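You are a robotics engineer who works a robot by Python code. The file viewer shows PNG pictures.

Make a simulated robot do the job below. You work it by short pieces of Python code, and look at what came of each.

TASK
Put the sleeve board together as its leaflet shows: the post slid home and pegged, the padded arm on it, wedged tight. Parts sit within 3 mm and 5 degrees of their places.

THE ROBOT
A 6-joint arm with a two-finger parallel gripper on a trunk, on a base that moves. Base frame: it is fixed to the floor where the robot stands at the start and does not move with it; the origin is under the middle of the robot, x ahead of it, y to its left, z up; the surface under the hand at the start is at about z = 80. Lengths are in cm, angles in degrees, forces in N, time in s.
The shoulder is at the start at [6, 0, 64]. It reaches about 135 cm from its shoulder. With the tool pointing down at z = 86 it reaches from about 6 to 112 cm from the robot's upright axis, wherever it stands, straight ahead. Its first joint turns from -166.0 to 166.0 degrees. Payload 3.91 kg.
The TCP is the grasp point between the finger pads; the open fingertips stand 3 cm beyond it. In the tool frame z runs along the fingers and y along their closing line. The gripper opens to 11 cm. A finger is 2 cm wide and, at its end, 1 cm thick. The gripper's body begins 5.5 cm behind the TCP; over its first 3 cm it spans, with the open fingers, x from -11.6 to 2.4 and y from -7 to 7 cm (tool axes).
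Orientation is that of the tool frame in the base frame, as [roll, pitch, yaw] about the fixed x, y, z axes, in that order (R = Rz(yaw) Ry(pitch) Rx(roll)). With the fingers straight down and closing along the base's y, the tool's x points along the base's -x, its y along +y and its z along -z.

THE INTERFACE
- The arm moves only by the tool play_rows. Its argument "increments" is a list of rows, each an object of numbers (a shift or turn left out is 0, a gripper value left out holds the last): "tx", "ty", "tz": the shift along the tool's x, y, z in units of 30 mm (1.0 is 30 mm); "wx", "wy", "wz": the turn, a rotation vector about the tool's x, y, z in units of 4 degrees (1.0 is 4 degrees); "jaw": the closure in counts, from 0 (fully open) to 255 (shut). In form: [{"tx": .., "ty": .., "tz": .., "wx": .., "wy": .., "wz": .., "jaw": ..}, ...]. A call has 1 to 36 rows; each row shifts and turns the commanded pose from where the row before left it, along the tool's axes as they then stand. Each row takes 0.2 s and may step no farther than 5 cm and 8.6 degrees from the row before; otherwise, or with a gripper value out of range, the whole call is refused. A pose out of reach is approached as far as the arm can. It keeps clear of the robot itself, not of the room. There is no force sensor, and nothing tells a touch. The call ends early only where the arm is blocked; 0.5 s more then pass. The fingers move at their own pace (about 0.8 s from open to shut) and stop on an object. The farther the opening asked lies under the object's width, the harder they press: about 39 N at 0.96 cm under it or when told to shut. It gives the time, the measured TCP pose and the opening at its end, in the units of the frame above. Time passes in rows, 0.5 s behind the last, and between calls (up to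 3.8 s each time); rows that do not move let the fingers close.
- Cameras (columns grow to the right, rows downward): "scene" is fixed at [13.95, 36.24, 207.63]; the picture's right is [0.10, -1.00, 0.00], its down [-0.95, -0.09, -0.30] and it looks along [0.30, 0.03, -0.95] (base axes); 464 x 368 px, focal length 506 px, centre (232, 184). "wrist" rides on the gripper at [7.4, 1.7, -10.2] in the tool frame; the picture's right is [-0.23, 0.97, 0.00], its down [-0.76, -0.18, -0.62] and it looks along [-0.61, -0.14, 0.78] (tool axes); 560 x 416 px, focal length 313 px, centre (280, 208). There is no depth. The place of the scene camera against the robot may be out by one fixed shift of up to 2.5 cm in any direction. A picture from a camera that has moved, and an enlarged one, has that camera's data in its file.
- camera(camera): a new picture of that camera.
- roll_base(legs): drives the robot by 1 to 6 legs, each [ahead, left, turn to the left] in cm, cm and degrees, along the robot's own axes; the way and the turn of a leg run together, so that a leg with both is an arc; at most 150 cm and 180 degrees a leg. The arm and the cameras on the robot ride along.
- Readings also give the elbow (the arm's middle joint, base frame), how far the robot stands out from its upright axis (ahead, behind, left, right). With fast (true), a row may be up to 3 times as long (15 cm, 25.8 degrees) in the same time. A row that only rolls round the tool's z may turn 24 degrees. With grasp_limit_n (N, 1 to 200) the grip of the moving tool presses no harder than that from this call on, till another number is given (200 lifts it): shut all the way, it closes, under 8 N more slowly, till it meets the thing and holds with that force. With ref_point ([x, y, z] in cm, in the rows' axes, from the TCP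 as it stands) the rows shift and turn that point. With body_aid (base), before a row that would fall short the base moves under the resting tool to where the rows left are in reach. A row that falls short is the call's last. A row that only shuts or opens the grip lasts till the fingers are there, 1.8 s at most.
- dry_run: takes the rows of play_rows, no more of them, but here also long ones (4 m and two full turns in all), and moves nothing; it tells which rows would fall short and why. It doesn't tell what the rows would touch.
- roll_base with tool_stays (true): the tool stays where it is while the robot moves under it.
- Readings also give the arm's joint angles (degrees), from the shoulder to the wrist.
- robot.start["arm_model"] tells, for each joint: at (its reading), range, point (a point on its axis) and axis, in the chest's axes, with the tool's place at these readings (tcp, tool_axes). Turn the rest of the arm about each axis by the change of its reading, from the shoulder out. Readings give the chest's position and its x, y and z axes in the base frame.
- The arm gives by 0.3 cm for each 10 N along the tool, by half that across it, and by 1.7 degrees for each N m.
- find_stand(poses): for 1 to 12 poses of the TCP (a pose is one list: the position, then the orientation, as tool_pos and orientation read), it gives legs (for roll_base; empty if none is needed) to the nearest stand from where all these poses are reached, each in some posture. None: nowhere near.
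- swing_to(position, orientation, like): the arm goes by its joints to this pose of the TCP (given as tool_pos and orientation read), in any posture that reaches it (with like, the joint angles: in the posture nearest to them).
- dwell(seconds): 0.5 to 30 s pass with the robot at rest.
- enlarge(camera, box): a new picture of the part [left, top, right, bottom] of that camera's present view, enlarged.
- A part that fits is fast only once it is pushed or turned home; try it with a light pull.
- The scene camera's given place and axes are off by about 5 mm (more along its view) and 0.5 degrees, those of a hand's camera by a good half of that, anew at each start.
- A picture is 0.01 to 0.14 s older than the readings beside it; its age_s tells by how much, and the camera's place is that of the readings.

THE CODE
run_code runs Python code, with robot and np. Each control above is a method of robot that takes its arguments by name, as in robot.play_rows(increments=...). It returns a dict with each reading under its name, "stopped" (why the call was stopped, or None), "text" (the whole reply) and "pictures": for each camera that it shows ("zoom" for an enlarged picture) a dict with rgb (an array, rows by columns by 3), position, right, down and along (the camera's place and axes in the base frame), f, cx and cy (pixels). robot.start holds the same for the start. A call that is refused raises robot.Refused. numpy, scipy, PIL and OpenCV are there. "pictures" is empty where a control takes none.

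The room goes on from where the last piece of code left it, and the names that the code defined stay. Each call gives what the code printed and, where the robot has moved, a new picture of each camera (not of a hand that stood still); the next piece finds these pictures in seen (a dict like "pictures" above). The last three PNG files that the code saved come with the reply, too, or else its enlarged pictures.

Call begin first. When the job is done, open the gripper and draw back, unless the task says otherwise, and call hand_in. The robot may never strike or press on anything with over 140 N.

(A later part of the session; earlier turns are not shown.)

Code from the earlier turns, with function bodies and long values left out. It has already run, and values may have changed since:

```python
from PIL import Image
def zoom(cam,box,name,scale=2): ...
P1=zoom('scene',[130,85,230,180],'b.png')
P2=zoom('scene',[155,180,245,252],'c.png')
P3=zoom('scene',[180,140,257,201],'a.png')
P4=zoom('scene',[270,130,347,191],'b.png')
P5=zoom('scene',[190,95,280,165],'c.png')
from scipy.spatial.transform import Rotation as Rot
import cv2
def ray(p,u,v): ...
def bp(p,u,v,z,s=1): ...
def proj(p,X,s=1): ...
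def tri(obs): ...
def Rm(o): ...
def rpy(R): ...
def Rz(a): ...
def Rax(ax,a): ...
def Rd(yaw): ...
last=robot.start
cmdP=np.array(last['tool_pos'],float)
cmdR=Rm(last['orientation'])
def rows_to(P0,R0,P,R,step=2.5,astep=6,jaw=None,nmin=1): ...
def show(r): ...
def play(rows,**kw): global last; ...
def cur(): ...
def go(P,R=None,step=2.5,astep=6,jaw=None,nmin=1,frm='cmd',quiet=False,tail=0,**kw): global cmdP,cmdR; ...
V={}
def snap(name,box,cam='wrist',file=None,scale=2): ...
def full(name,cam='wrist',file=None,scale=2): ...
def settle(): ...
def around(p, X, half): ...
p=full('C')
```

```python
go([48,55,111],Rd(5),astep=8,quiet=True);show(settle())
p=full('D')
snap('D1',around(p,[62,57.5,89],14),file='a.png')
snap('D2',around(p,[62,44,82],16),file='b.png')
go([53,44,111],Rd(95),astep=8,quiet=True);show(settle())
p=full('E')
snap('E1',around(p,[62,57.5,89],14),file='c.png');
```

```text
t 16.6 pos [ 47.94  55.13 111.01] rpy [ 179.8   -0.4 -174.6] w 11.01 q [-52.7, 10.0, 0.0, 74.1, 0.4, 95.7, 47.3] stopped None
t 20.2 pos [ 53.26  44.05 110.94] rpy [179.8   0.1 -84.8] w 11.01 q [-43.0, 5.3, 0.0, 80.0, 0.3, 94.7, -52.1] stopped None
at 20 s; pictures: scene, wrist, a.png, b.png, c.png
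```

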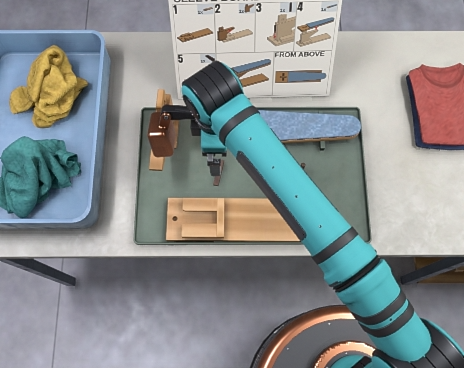

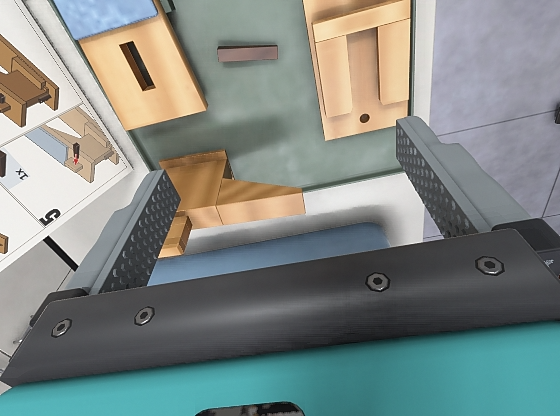

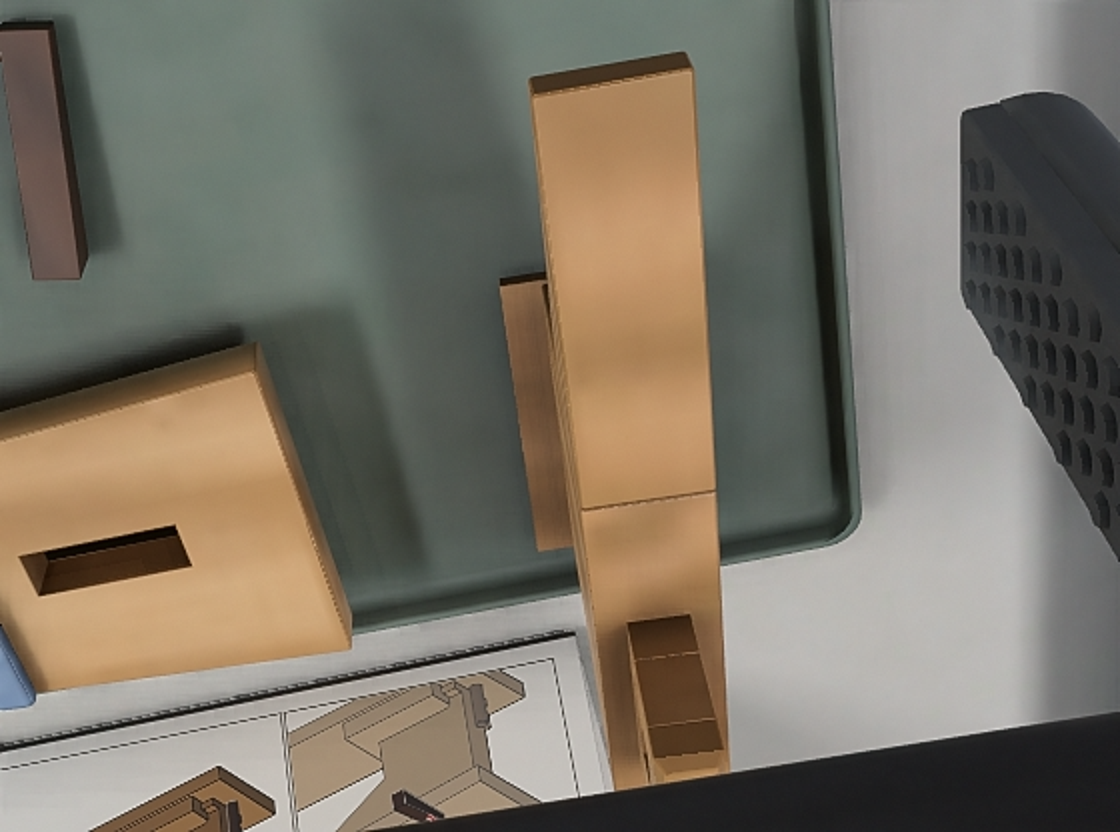

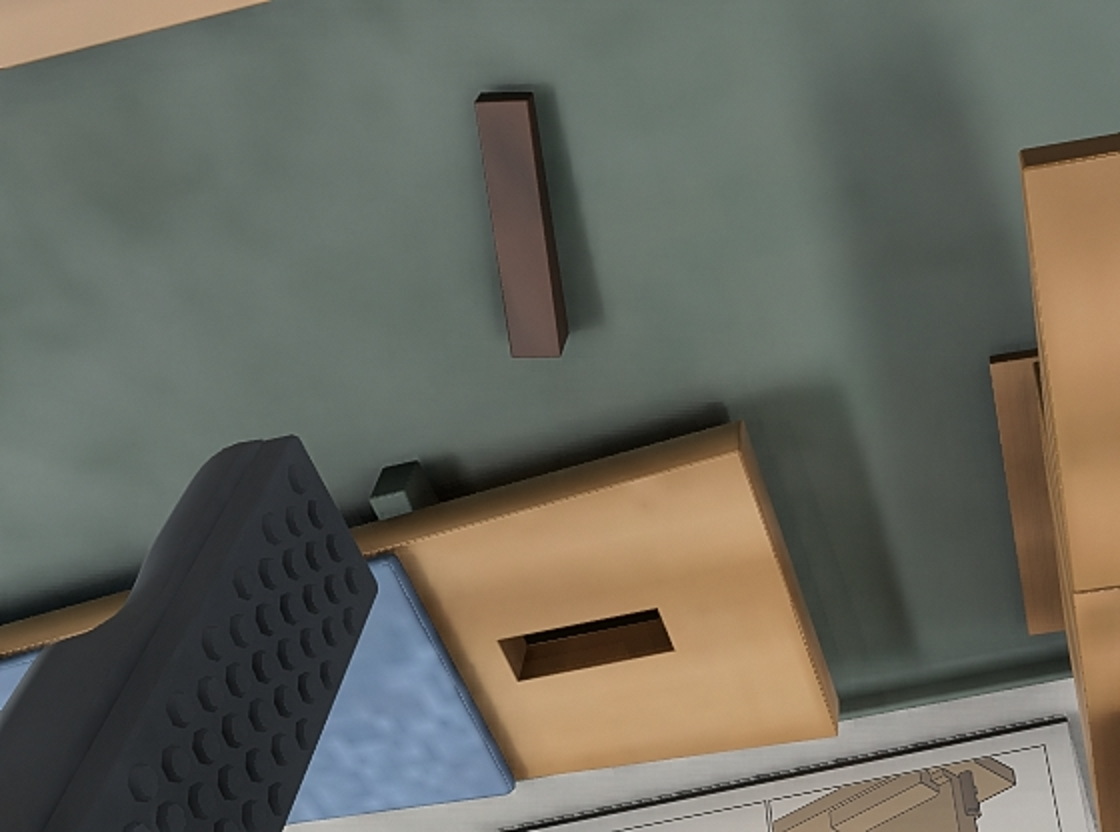

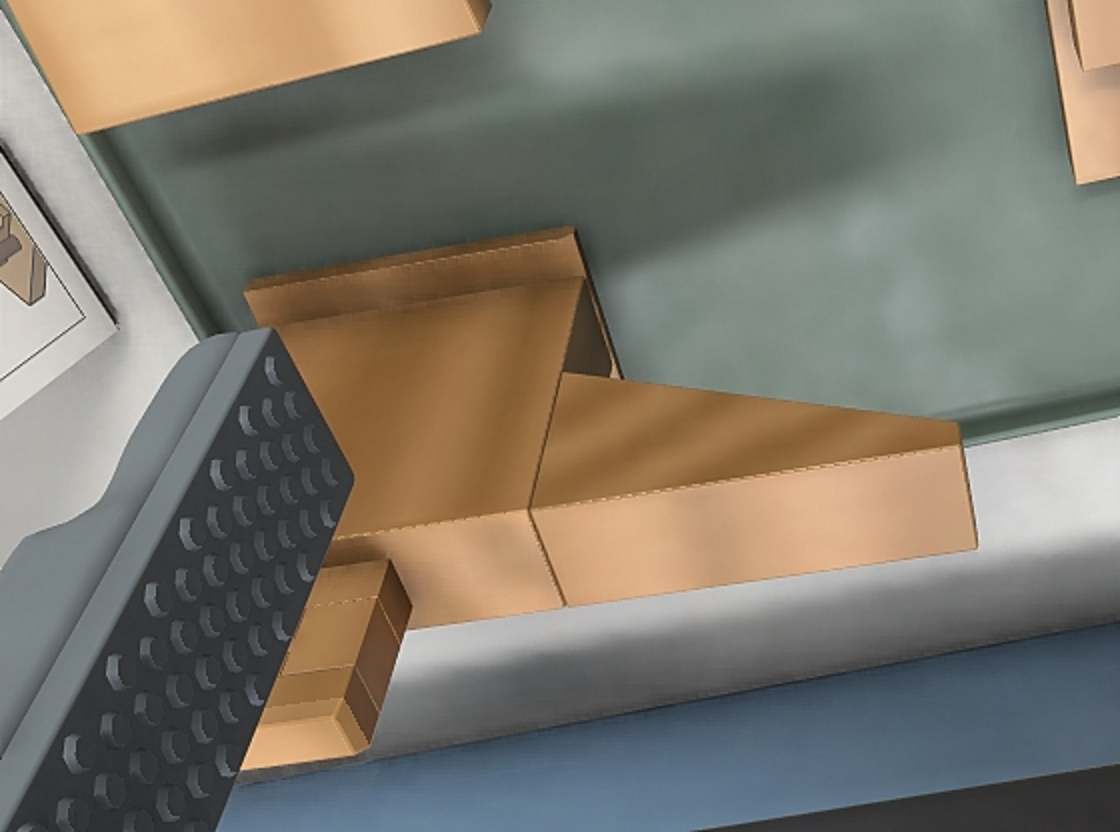

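```python
snap('E2',[250,0,450,149],file='a.png')
snap('E3',[65,0,295,171],file='b.png');
```

```text
at 20 s; pictures: a.png, b.png
```

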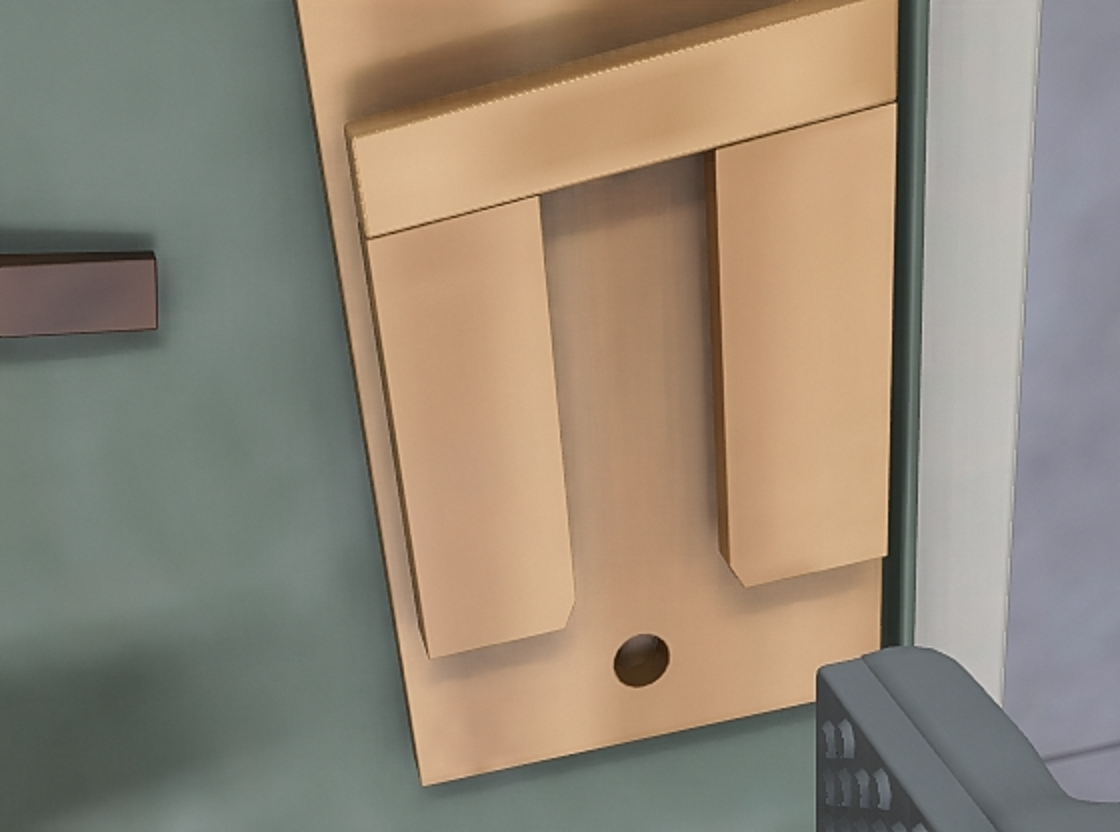

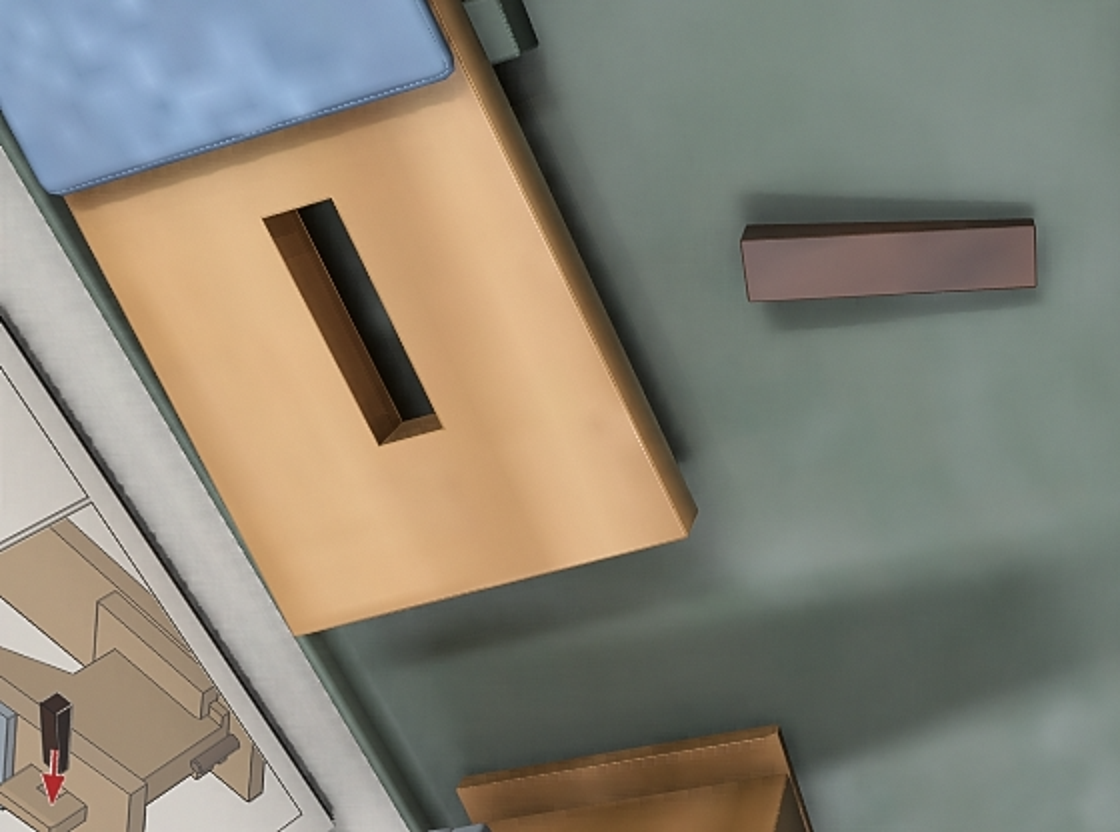

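```python
from scipy.optimize import least_squares
for n,p in dict(P1=P1,P2=P2,P3=P3,P4=P4,P5=P5).items():
    p=dict(p);p['cam']='scene';V[n]=p
OBS=dict(
bLN=dict(A1=(897,51),B1=(119,93),P2=(119,611)),
bLF=dict(A1=(945,639),B2=(178,300),C2=(264,192),E2=(421,785),P2=(138,183),E1=(1076,184)),
hole=dict(A1=(821.5,397),B1=(469,131),C2=(129,273.5),E2=(641.5,660),P2=(208.5,395),B2=(25,400)),
rNo=dict(A1=(686,158),B1=(214,351),E2=(887,554),P2=(276,578)),
rNc1=dict(A1=(714,341),B1=(382,313),E2=(747,587),P2=(279,457)),
rNc2=dict(A1=(688,365),B1=(411,338),E2=(729,561),P2=(303,446)),
rNe=dict(A1=(267,468),B1=(529,720),E2=(716,149),P2=(636,447),C2=(195,541)),
rFe=dict(A1=(318,634),B1=(699,687),E2=(539,196),P2=(638,315),C2=(279,527)),
rFc2=dict(A1=(713,542),B1=(601,297),E2=(574,604),P2=(311,313)),
rFc1=dict(A1=(745,549),B1=(611,262),E2=(565,627),P2=(286,301),C2=(201,342)),
rFo=dict(A1=(766,693),B1=(792,221),E2=(429,658),P2=(289,183),C2=(283,326)),
rFoe=dict(A1=(359,783),B1=(875,654),E2=(367,238),P2=(641,185),C2=(365,513)),
rNoe=dict(A1=(211,284),B1=(367,753),E2=(896,102),P2=(635,581)),
nL=dict(B2=(371,231),C1=(122,433),D1=(693,69),E1=(977,547),P1=(224,652)),
nR=dict(B2=(376,373),C1=(159,539),D1=(532,95),E1=(961,445),P1=(327,655)),
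jL=dict(B2=(879,136),C1=(567,368),D1=(716,491),E1=(565,606),P1=(260,346)),
jR=dict(B2=(848,292),C1=(581,478),D1=(582,510),E1=(530,509),P1=(359,352)),
kR=dict(C1=(1021,414),P1=(388,72)),
fFR=dict(D1=(500,286),E1=(573,236),P1=(436,486),E3=(777,736)),
fBR=dict(D1=(538,551),E1=(245,291),P1=(461,223),E3=(457,787)),
fFL=dict(C1=(527,110),B2=(668,7)),
tFL=dict(C1=(738,374),D1=(691,615),B2=(1068,143),E1=(412,606),P1=(297,241)),
tFR=dict(D1=(628,622),E1=(389,559),B2=(1041,225),P1=(346,243)),
ttFL=dict(C1=(795,518),E1=(356,754),P1=(281,167)),
ttFR=dict(C1=(797,563),E1=(333,716),P1=(320,168)),
ttBL=dict(C1=(1033,484),P1=(294,33)),
aLN=dict(D1=(258,372),D2=(741,450),E3=(687,537),C2=(737,358),P5=(125,531)),
aLF=dict(D1=(350,649),D2=(837,735),E3=(298,636),B2=(1019,403),P5=(131,142)),
sLN=dict(D2=(657,608),E3=(442,428),C2=(890,418),P5=(281,362)),
sLF=dict(D2=(675,650),E3=(380,446),C2=(939,411),P5=(280,302),B2=(841,547)),
sRN=dict(D2=(498,640),E3=(332,198),C2=(902,521),P5=(478,362)),
sRF=dict(D2=(518,681),E3=(262,218),C2=(950,515),P5=(478,302)),
wnL=dict(D2=(531,99),E3=(1036,287),C2=(480,420),P3=(401,539),B2=(336,580)),
wnR=dict(D2=(475,101),E3=(1035,226),C2=(480,446),P3=(463,549),B2=(337,611)),
wkL=dict(D2=(560,357),E3=(749,301),C2=(669,430),P3=(471,233)),
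wkR=dict(D2=(512,357),E3=(741,240),C2=(668,457),P3=(530,244)),
)
def camR(p): 
    M=np.stack([p['right'],p['down'],p['along']],1).astype(float)
    U,_,Vt=np.linalg.svd(M);return U@Vt
def corr(p,he,sc,dv=None):
    q=dict(p);R=camR(p);t=np.array(p['position'],float)
    c=he if p['cam']=='wrist' else sc
    t=t+R@c[:3];R=R@Rot.from_rotvec(np.radians(c[3:6])).as_matrix()
    if dv is not None:
        t=t+dv[:3];R=Rot.from_rotvec(np.radians(dv[3:])).as_matrix()@R
    q.update(position=t,right=R[:,0],down=R[:,1],along=R[:,2]);return q
def pj(p,X,s=2):
    X=np.array(X,float)-p['position'];w=X@p['along']
    return np.stack([p['cx']+p['f']*(X@p['right'])/w,p['cy']+p['f']*(X@p['down'])/w],-1)*s
def bundle(OBS):
    names=list(OBS);groups=sorted({v[0] for o in OBS.values() for v in o if V[v]['cam']=='wrist'})
    X0=[tri([(V[v],u[0],u[1],2) for v,u in OBS[n].items()])[0] for n in names]
    x0=np.concatenate([np.zeros(12+6*len(groups)),np.ravel(X0)])
    def un(x):
        dv={g:x[12+6*i:18+6*i] for i,g in enumerate(groups)}
        return x[:6],x[6:12],dv,x[12+6*len(groups):].reshape(-1,3)
    def f(x):
        he,sc,dv,X=un(x);res=[]
        cams={v:corr(V[v],he,sc,dv.get(v[0])) for v in {v for o in OBS.values() for v in o}}
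        for n,P in zip(names,X):
            for v,u in OBS[n].items(): res+=list((pj(cams[v],P)-u)/1.5)
        res+=list(he/np.array([.3]*3+[.3]*3))+list(sc/np.array([1.5]*3+[.5]*3))
        for g in groups: res+=list(dv[g]/np.array([.06]*3+[.08]*3))
        return np.array(res)
    s=least_squares(f,x0,loss='soft_l1');he,sc,dv,X=un(s.x)
    print('rms',np.sqrt(np.mean(s.fun**2)),'max',np.abs(s.fun).max())
    return he,sc,dv,dict(zip(names,X))
HE,SC,DV,X=bundle(OBS)
print(HE,SC);print(DV)
for n in X: print(n,X[n])
```

```text
rms 0.575987433067586 max 3.0289919937392065
[-0.08 -0.14 -0.17 -0.12  0.23  0.16] [-0.77  0.3   0.75  0.09  0.11 -0.04]
{'A': array([-0.11, -0.01, -0.06, -0.02,  0.1 ,  0.  ]), 'B': array([ 0.04, -0.01,  0.01, -0.02, -0.03, -0.05]), 'C': array([-0.01, -0.01,  0.03, -0.03, -0.  ,  0.1 ]), 'D': array([ 0.  ,  0.02,  0.01, -0.  , -0.01,  0.02]), 'E': array([ 0.03,  0.02, -0.01,  0.03,  0.  , -0.05])}
bLN [37.3  55.62 82.01]
bLF [48.18 56.62 81.96]
hole [42.92 54.15 81.97]
rNo [38.15 51.67 83.77]
rNc1 [41.13 51.97 83.82]
rNc2 [41.5  51.43 83.72]
rNe [42.22 43.35 83.79]
rFe [45.53 43.67 83.81]
rFc2 [44.81 51.72 83.78]
rFc1 [45.05 52.32 83.76]
rFo [48.06 52.61 83.77]
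rFoe [48.84 43.93 83.79]
rNoe [38.96 43.04 83.8 ]
nL [52.07 60.56 92.2 ]
nR [52.19 57.44 92.22]
jL [62.3  60.92 92.25]
jR [62.43 57.81 92.23]
kR [72.39 58.23 92.19]
fFR [62.45 56.57 81.15]
fBR [72.4  56.91 81.18]
fFL [62.26 62.11 80.86]
tFL [66.04 60.28 92.33]
tFR [66.1  58.71 92.32]
ttFL [66.22 60.12 97.35]
ttFR [66.31 58.93 97.32]
ttBL [70.76 60.36 97.41]
aLN [62.58 49.44 83.95]
aLF [73.35 50.52 84.  ]
sLN [67.6  45.98 83.95]
sLF [69.21 46.17 84.03]
sRN [68.07 40.95 83.97]
sRF [69.74 41.1  84.01]
wnL [53.15 45.57 81.16]
wnR [53.   44.22 81.18]
wkL [60.02 44.72 81.96]
wkR [59.86 43.4  81.96]
at 20 s; pictures: none, as the robot has not moved
```

```python
def C(v):
    p=V[v];return corr(p,HE,SC,DV.get(v[0]) if (p['cam']=='wrist' and len(v)<=2) else None)
def B(v,u,w,z,s=2):
    p=C(v);o,d=ray(p,u/s,w/s);return o+d*(z-o[2])/d[2]
def onplane(v,u,w,P,n,s=2):
    p=C(v);o,d=ray(p,u/s,w/s);return o+d*((np.array(P)-o)@n)/(d@n)
def T(*obs):
    return tri([(C(v),u/2,w/2,1) for v,u,w in obs])
a=B('A2',55,289,81.98);b=B('A2',311,643,81.98);print(a,b)
for d in (a-X['bLN'],b-X['bLF']): print(np.degrees(np.arctan2(d[0],-d[1])),np.linalg.norm(d))
a0=B('A1',897,51,81.98);b0=B('A1',945,639,81.98)
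for d in (a-a0,b-b0): print(np.degrees(np.arctan2(d[0],-d[1])),np.linalg.norm(d))
TH=5.25
Uv=np.array([np.sin(np.radians(TH)),-np.cos(np.radians(TH)),0]);Vv=np.array([np.cos(np.radians(TH)),np.sin(np.radians(TH)),0]);Zv=np.array([0,0,1.])
M=(X['rNo']+X['rFo'])/2
for n,(u,w) in dict(lowN_out=(227,304),lowN_in=(323,284),midN=(221,327),topN=(214,351),lowF_out=(784,180),lowF_in=(679,204),midF=(788,200),topF=(792,221),lipNunder=(390,291)).items():
    P=onplane('B1',u,w,M,Uv);print(n,P,(P-M)@Vv)
for n,(u,w) in dict(top=(119,93),bot=(134,58)).items(): print(n,onplane('B1',u,w,X['bLN'],Uv))
pn=np.array([-np.sin(np.radians(2.1)),np.cos(np.radians(2.1)),0])
for n,(u,w) in dict(a=(526,101),b=(527,110),c=(893,40),d=(899,49)).items(): print(n,onplane('C1',u,w,(X['jL']+X['jR'])/2+2.78*pn,pn))
for n,(u,w) in dict(a=(573,227),b=(573,236),c=(251,279),d=(245,291)).items(): print(n,onplane('E1',u,w,(X['jL']+X['jR'])/2-2.78*pn,pn))
for n,(u,w) in dict(bf=(833,397),bb=(905,387),tf=(854,457),tb=(931,446),base_f=(738,374),base_b=(967,341),ch_f=(775,499),ch_b=(1036,464),inner_b=(902,435)).items(): print(n,onplane('C1',u,w,X['tFL'],pn))
print(np.linalg.norm(B('B1',430,131,81.98)-B('B1',508,131,81.98)))
print(np.linalg.norm(B('P4',371,420,87.4)-B('P4',428,420,87.4)))
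```

```text
[40.77 17.86 81.98] [51.67 18.88 81.98]
5.256118512312022 37.920233821323876
5.282107900632781 37.91045172125991
5.262926260267159 37.93882201634836
5.3106751890830255 37.91192530346172
lowN_out [38.14 51.68 81.96] -4.98084442789119
lowN_in [39.91 51.85 82.03] -3.2056108545954753
midN [38.16 51.69 82.87] -4.961971998042688
topN [38.17 51.69 83.79] -4.957164659198527
lowF_out [48.04 52.59 82.05] 4.960756723102737
lowF_in [46.23 52.43 82.05] 3.1442376525997893
midF [48.06 52.6  82.9 ] 4.973131400557453
topF [48.06 52.6  83.76] 4.98246534156123
lipNunder [41.2  51.96 82.96] -1.914938368259579
top [37.32 55.62 82.04]
bot [37.29 55.62 80.37]
a [62.29 62.15 80.39]
b [62.27 62.15 81.  ]
c [72.21 62.51 80.47]
d [72.21 62.51 81.12]
a [62.55 56.59 80.56]
b [62.48 56.59 81.13]
c [72.45 56.96 80.4 ]
d [72.42 56.96 81.11]
bf [67.78 60.35 93.72]
bb [69.28 60.4  93.73]
tf [67.72 60.35 95.9 ]
tb [69.24 60.4  95.89]
base_f [66.02 60.28 92.32]
base_b [70.95 60.46 92.35]
ch_f [65.95 60.28 96.9 ]
ch_b [70.95 60.46 96.93]
inner_b [68.79 60.39 95.39]
1.3027338912332256
1.1880704815212386
at 20 s; pictures: none, as the robot has not moved
```

```python
def perr(P,R):
    p,Rr=cur();return p-P,np.degrees(Rot.from_matrix(Rr@R.T).as_rotvec())
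def fine(P=None,R=None,n=3,tp=0.07,ta=0.2,gain=0.8,verbose=True):
    global cmdP,cmdR
    P=cmdP if P is None else np.array(P,float);R=cmdR if R is None else R
    settle()
    for i in range(n):
        e,a=perr(P,R)
        if np.abs(e).max()<tp and np.abs(a).max()<ta: break
        p,Rr=cur()
        play(rows_to(p,Rr,p-gain*e,Rot.from_rotvec(np.radians(-gain*a)).as_matrix()@Rr)+[dict(tx=0.0)]*2)
    cmdP,cmdR=P.copy(),R.copy()
    if verbose: show(last);print('  fine err',*perr(P,R))
def jaw(w): return int(round(np.clip(255*(1-w/11.0),0,255)))
pd=np.array([np.cos(np.radians(2.1)),np.sin(np.radians(2.1)),0])
J=(X['jL']+X['jR'])/2
G=J+3.25*pd;G[2]=92.7;print(G)
go([G[0]-3,G[1],108],Rd(2.1),astep=8,quiet=True)
go([G[0],G[1],102],jaw=jaw(6.5),quiet=True);fine()
def draw(v,segs,file,s=2,col=(255,0,0),pts=()):
    p=C(v);im=np.array(Image.fromarray(p['rgb']).resize((p['rgb'].shape[1]*s,p['rgb'].shape[0]*s),Image.BICUBIC))
    for a,b in segs:
        A=pj(p,a,s)-.5;Bq=pj(p,b,s)-.5
        cv2.line(im,tuple(int(round(t*16)) for t in A),tuple(int(round(t*16)) for t in Bq),col,1,cv2.LINE_AA,4)
    for a in pts:
        A=pj(p,a,s)-.5;cv2.circle(im,tuple(int(round(t*16)) for t in A),48,(0,255,0),1,cv2.LINE_AA,4)
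    Image.fromarray(im).save(file)
full('pre1')
draw('pre1',[(X['nL'],X['jL']),(X['nR'],X['jR']),(X['jL'],X['jR']),(X['ttFL'],X['ttFR']),(X['ttFL'],X['ttBL'])],'a.png')
```

```text
[65.61 59.49 92.7 ]
t 27.1 pos [ 65.53  59.5  101.96] rpy [ 180.     0.4 -178.1] w 6.57 q [-45.1, 24.7, 0.0, 62.7, -0.2, 92.1, 43.1] stopped None
  fine err [-0.08  0.01 -0.04] [ 0.01 -0.4  -0.2 ]
at 27 s; pictures: scene, wrist, a.png
```

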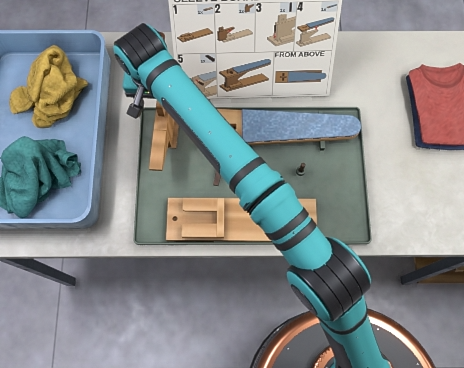

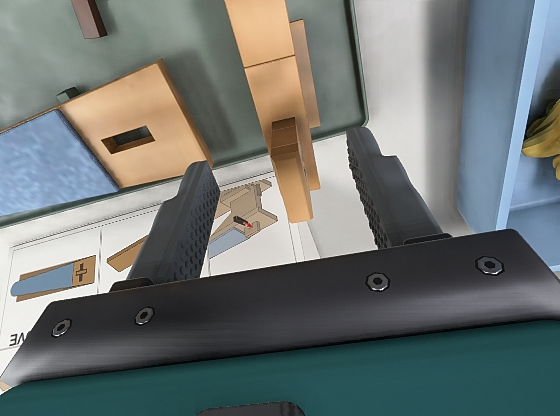

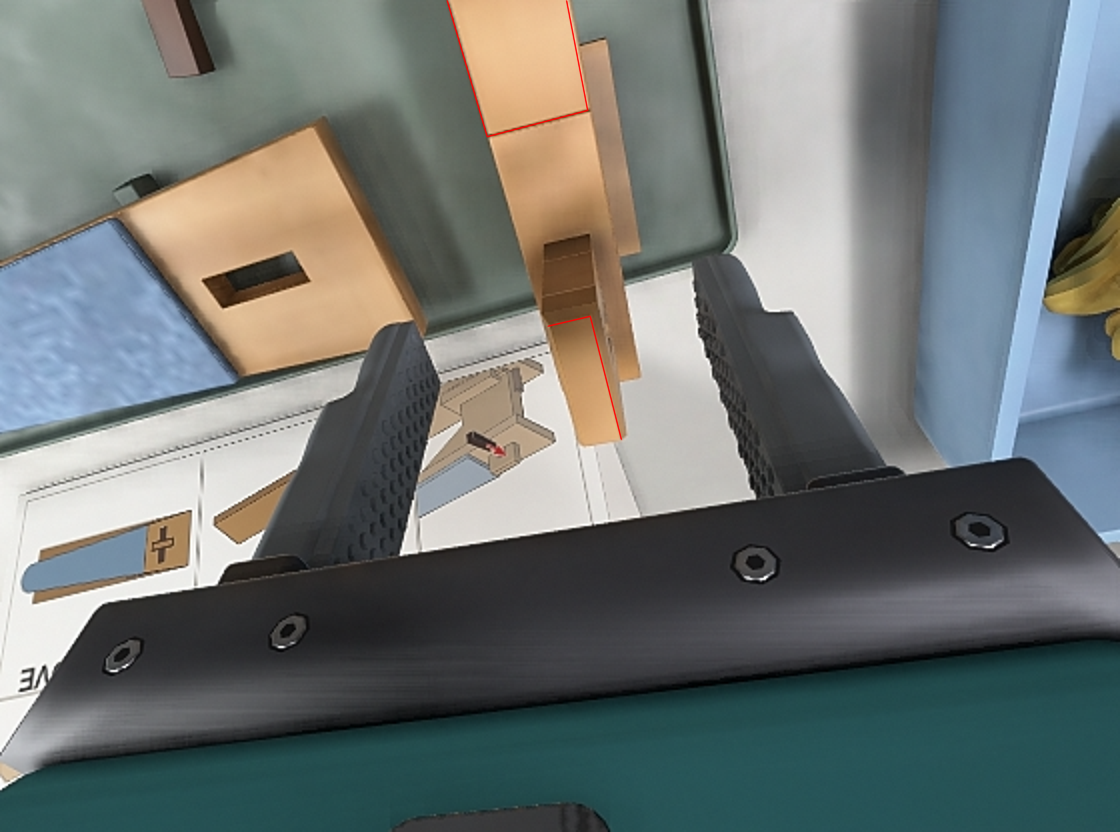

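```python
go(G,step=1.5,quiet=True);fine()
show(play([dict(jaw=jaw(3.8))]+[dict(tx=0.0)]))
show(play([dict(jaw=255)]+[dict(tx=0.0)]*2))
GP,GR=cur()
full('g1')
draw('g1',[(X['nL'],X['jL']),(X['nR'],X['jR']),(X['jL'],X['jR']),(X['ttFL'],X['ttFR']),(X['ttFL'],X['ttBL'])],'a.png')
```

```text
t 31.6 pos [65.57 59.51 92.71] rpy [-179.8    0.  -178.2] w 6.57 q [-45.1, 24.6, 0.0, 72.6, -0.2, 82.6, 43.2] stopped None
  fine err [-0.04  0.02  0.01] [-0.2  -0.01 -0.3 ]
t 32.4 pos [65.58 59.46 92.73] rpy [ 179.7    0.  -178.1] w 3.79 q [-45.0, 24.5, 0.0, 72.7, 0.2, 82.4, 43.1] stopped None
t 33.4 pos [65.58 59.47 92.74] rpy [ 179.8   -0.1 -178.1] w 3.17 q [-45.0, 24.5, 0.0, 72.7, 0.2, 82.4, 43.1] stopped None
at 33 s; pictures: scene, wrist, a.png
```

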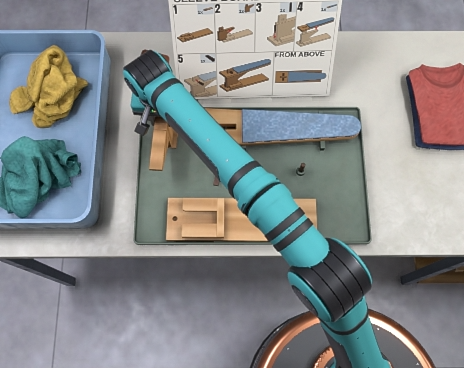

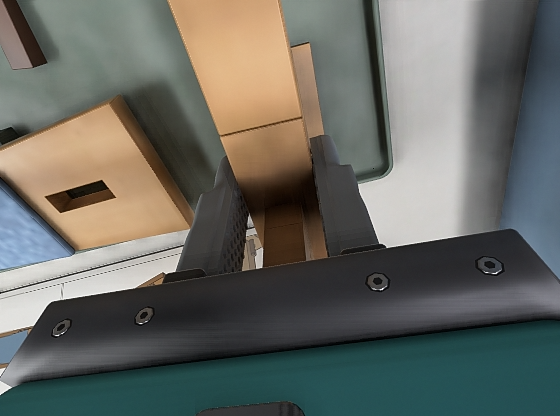

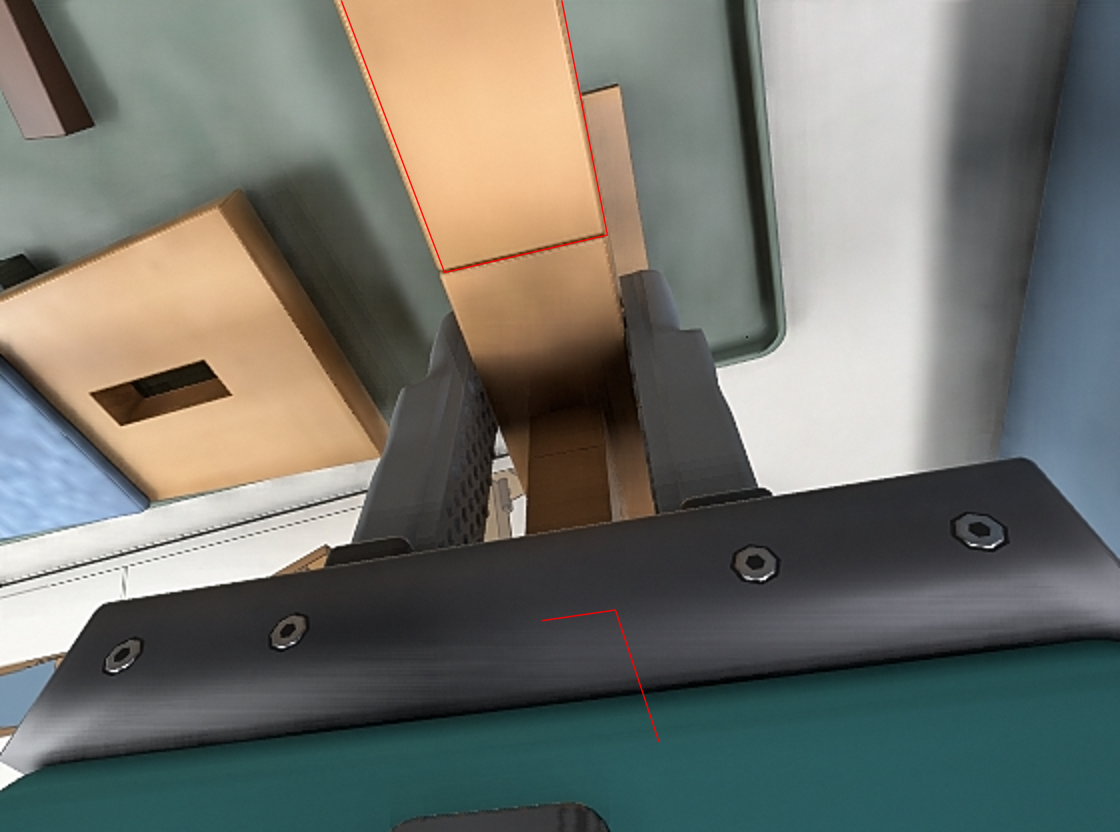

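```python
go(G+[0,0,2],step=0.7,quiet=True)
go(G+[0,0,7],step=1.5,quiet=True);settle()
full('g2')
STOP=(X['rNe']+X['rFe'])/2;MOUTH=(X['rNc1']+X['rFc1'])/2
print(STOP,MOUTH,(MOUTH-STOP)@Vv,(MOUTH-STOP)@Uv,(X['hole']-STOP)@Vv,((X['rNc2']+X['rFc2'])/2-STOP)@Vv)
go([54,57,99.7],step=2,quiet=True)
PRE=STOP-Uv*(8.7+0.8+3.22);PRE[2]=99.7;print(PRE)
go([48,56.5,99.7],Rd(95.25),astep=5,quiet=True)
go(PRE-[0,0,3],step=1.5,quiet=True);fine()
full('g3',file='a.png')
d=np.abs(V['g3']['rgb'].astype(int)-V['g1']['rgb']).astype(np.uint8)
im=np.dstack([V['g1']['rgb'][...,0],V['g3']['rgb'][...,0],V['g3']['rgb'][...,0]])
Image.fromarray(im).resize((1120,832),Image.BICUBIC).save('b.png')
```

```text
[43.88 43.51 83.8 ] [43.09 52.14 83.79] 0.005573988095010303 -8.667048980064209 0.017374639670872865 0.022216253351920977
[42.71 56.18 99.7 ]
t 45.2 pos [42.75 56.18 96.67] rpy [-179.9   -0.1  -84.6] w 3.17 q [-57.0, 7.2, 0.0, 92.5, -0.2, 80.1, -38.5] stopped None
  fine err [ 0.04  0.   -0.03] [-0.09 -0.11  0.15]
at 45 s; pictures: scene, wrist, a.png, b.png
```

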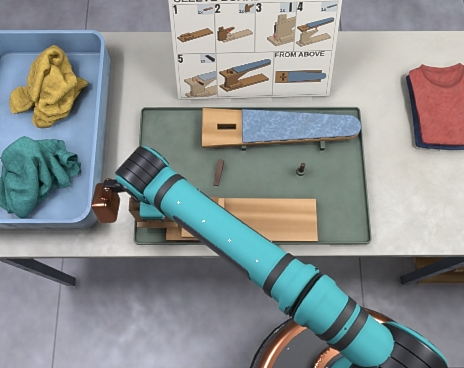

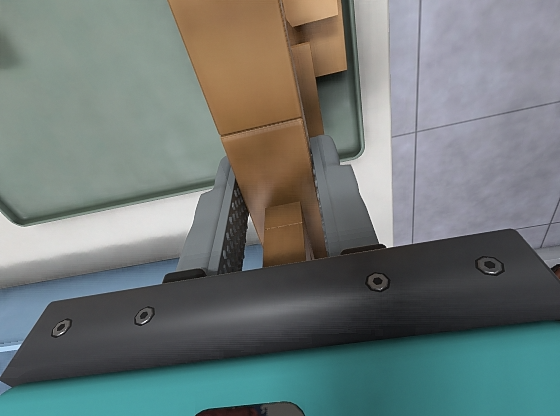

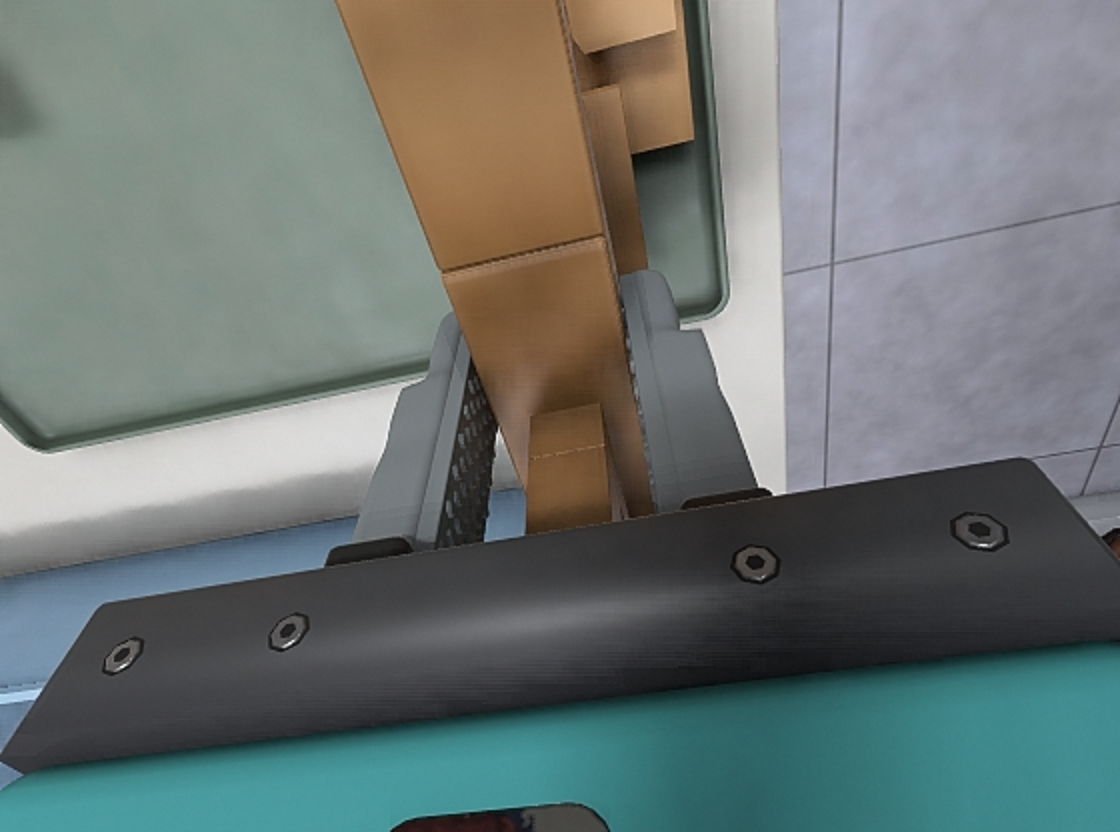

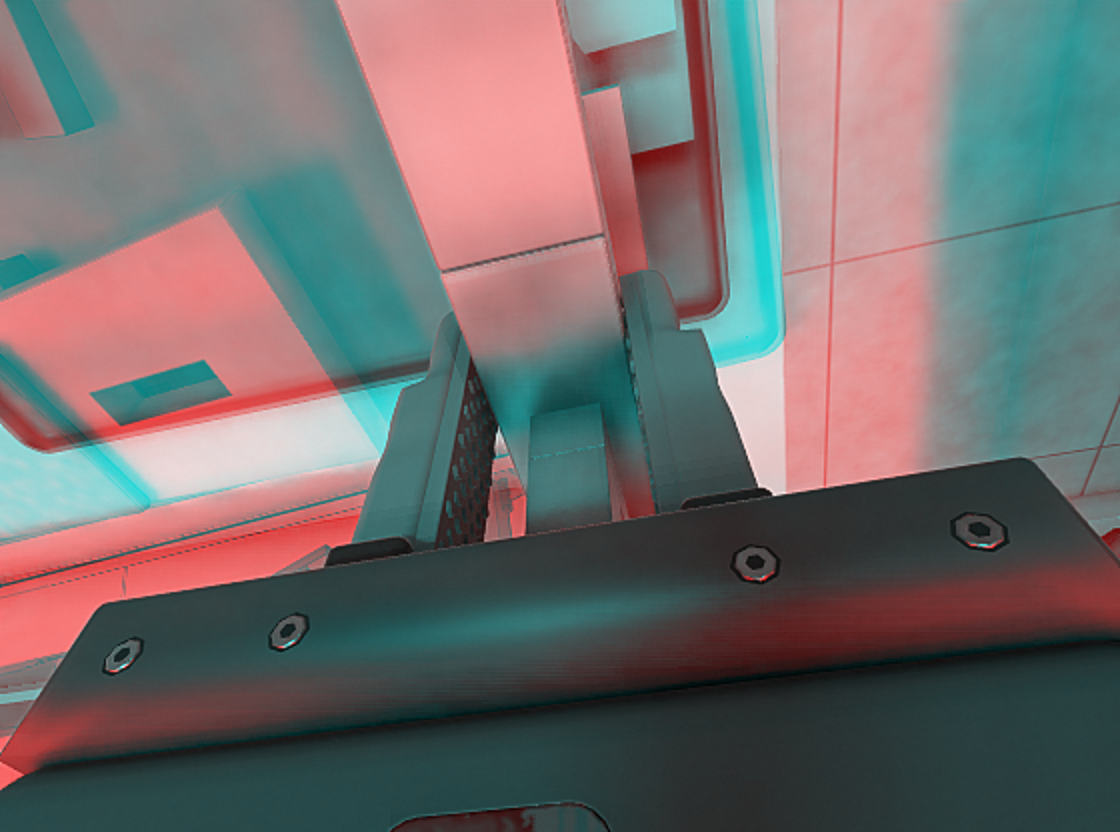

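```python
PRE[2]=94.44
go(PRE,step=0.5,quiet=True);fine()
snap('m1',[260,0,380,89])
def postpts():
    p,R=cur();return lambda Q:p+R@(GR.T@(np.array(Q)-GP))
f=postpts()
fl=J+2.78*pn;fl[2]=81.1
fl0=fl.copy();fl0[2]=80.4
bl=J+1.6*pn;bl[2]=81.1
print(f(fl0),(f(fl0)-STOP)@Vv,(f(fl0)-STOP)@Uv,f(fl0+10*pd),(f(J)-STOP)@Vv,(f(J-[0,0,11.8])-STOP)@Vv,(f(J+10*pd-[0,0,11.8])-STOP)@Vv)
draw('m1',[(X['rNo'],X['rNc1']),(X['rNc1'],X['rNc2']),(X['rNc2'],X['rNe']),(X['rNo'],X['rNoe']),(X['bLN'],X['bLF']),(f(fl),f(fl+10*pd)),(f(fl),f(bl)),(f(bl),f(bl+10*pd))],'a.png')
```

```text
t 49.3 pos [42.66 56.24 94.38] rpy [-180.     0.3  -84.9] w 3.17 q [-56.9, 7.3, 0.0, 94.8, 0.0, 77.5, -38.2] stopped None
  fine err [-0.05  0.06 -0.06] [ 0.3   0.03 -0.15]
[40.21 52.87 82.01] -2.7973205253659255 -9.654067243082562 [39.28 62.83 82.08] -0.05887534133096514 -0.017470192371820917 -0.026258183922158417
at 49 s; pictures: scene, wrist, a.png
```

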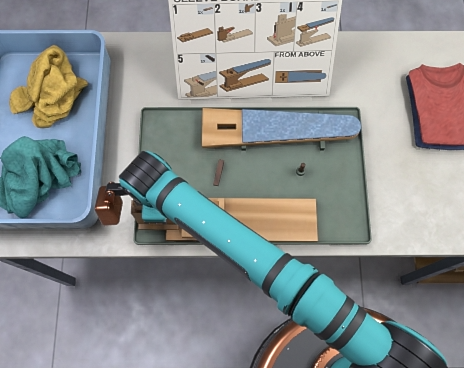

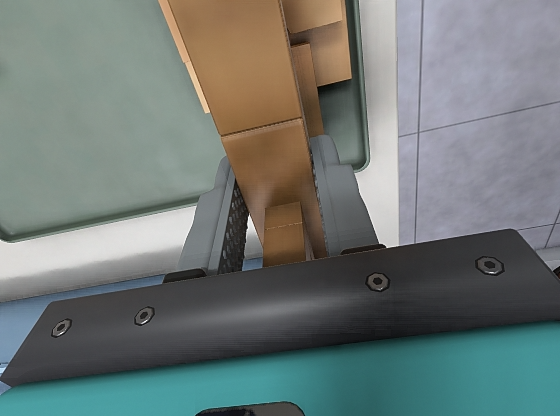

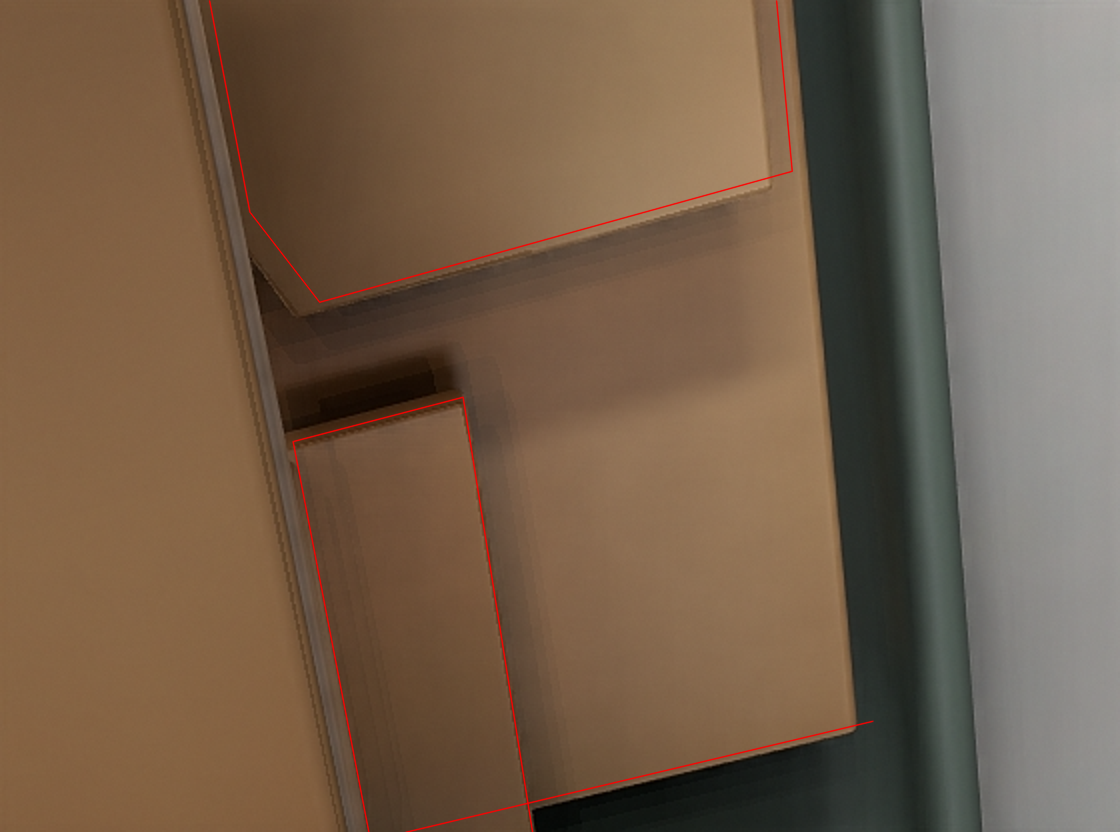

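```python
def uv(P): P=np.array(P)-STOP;return np.array([P@Uv,P@Vv,P[2]+STOP[2]])
print('foot',uv(B('m1',466,400,82.72)),uv(B('m1',533,812,82.72)))
print('rNo',uv(B('m1',772,188,83.8)),uv(X['rNo']),uv(B('m1',753,0,83.8)))
print('rNc1',uv(B('m1',298,316,83.8)),uv(X['rNc1']))
print('bLN',uv(B('m1',857,731,81.98)),uv(X['bLN']),uv(B('m1',796,0,81.98)))
snap('m2',[130,0,290,119])
draw('m2',[(X['rFo'],X['rFoe']),(X['rFo'],X['rFc1']),(X['bLN'],X['bLF']),(X['bLF'],b)],'a.png')
for i in range(2):
    show(settle())
```

```text
foot [-9.67 -2.82 82.72] [-12.49  -2.83  82.72]
rNo [-8.71 -4.82 83.8 ] [-8.65 -4.95 83.77] [-7.7  -4.81 83.8 ]
rNc1 [-8.72 -1.81 83.8 ] [-8.67 -1.96 83.82]
bLN [-12.71  -5.32  81.98] [-12.65  -5.44  82.01] [-8.   -5.34 81.98]
t 49.8 pos [42.66 56.24 94.38] rpy [-180.     0.3  -84.9] w 3.17 q [-56.9, 7.3, 0.0, 94.8, 0.0, 77.5, -38.2] stopped None
t 50.3 pos [42.66 56.24 94.38] rpy [-180.     0.3  -84.9] w 3.17 q [-56.9, 7.3, 0.0, 94.8, 0.0, 77.5, -38.2] stopped None
at 50 s; pictures: scene, wrist, a.png
```

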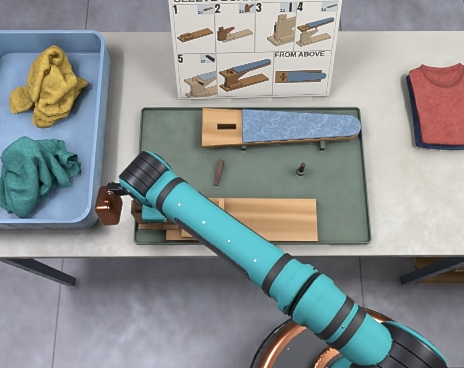

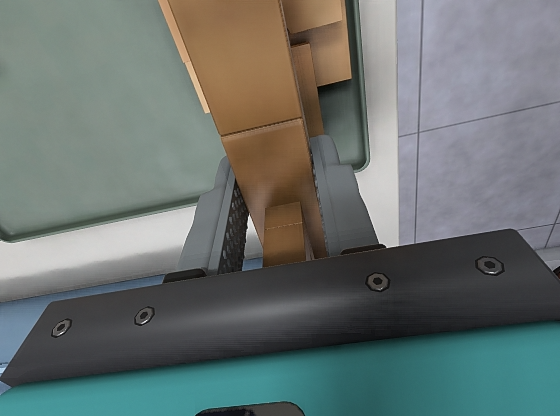

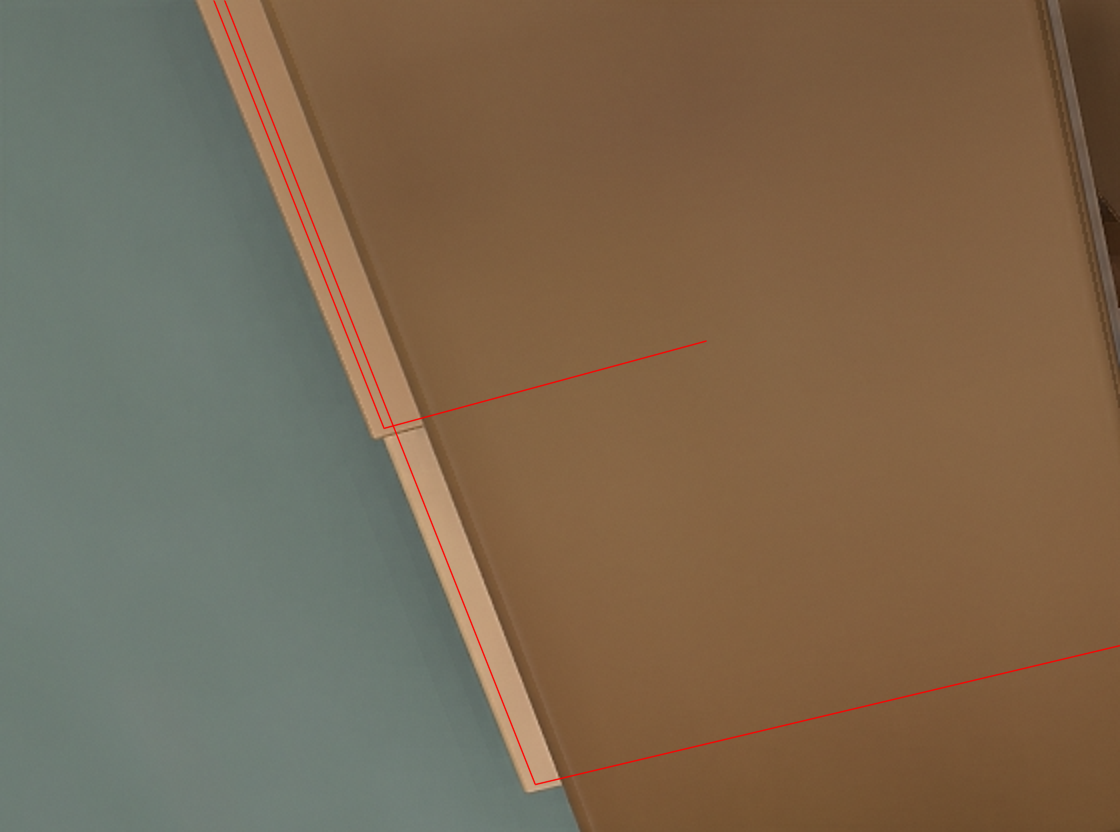

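```python
go(cmdP+0.14*Vv+0.5*Uv,step=0.3,tail=2)
snap('m3',[260,0,380,89],file='a.png')
go(cmdP+2.0*Uv,step=0.3,tail=2)
snap('m4',[260,0,420,119])
f=postpts()
draw('m4',[(X['rNo'],X['rNc1']),(X['rNc1'],X['rNc2']),(X['rNc2'],X['rNe']),(X['rNo'],X['rNoe']),(X['bLN'],X['bLF']),(f(fl),f(fl+10*pd)),(f(fl),f(bl)),(f(bl),f(bl+10*pd))],'b.png')
```

```text
t 51.2 pos [42.79 55.85 94.38] rpy [-180.     0.3  -84.9] w 3.17 q [-56.6, 7.1, 0.0, 95.1, 0.1, 77.4, -38.5] stopped None
  err [-0.11  0.16 -0.06] [ 0.3   0.03 -0.15]
t 53.2 pos [42.99 53.67 94.48] rpy [-180.     0.4  -84.9] w 3.17 q [-55.4, 5.5, 0.0, 97.1, 0.1, 77.0, -39.7] stopped None
  err [-0.09 -0.03  0.04] [ 0.4   0.04 -0.15]
at 53 s; pictures: scene, wrist, a.png, b.png
```

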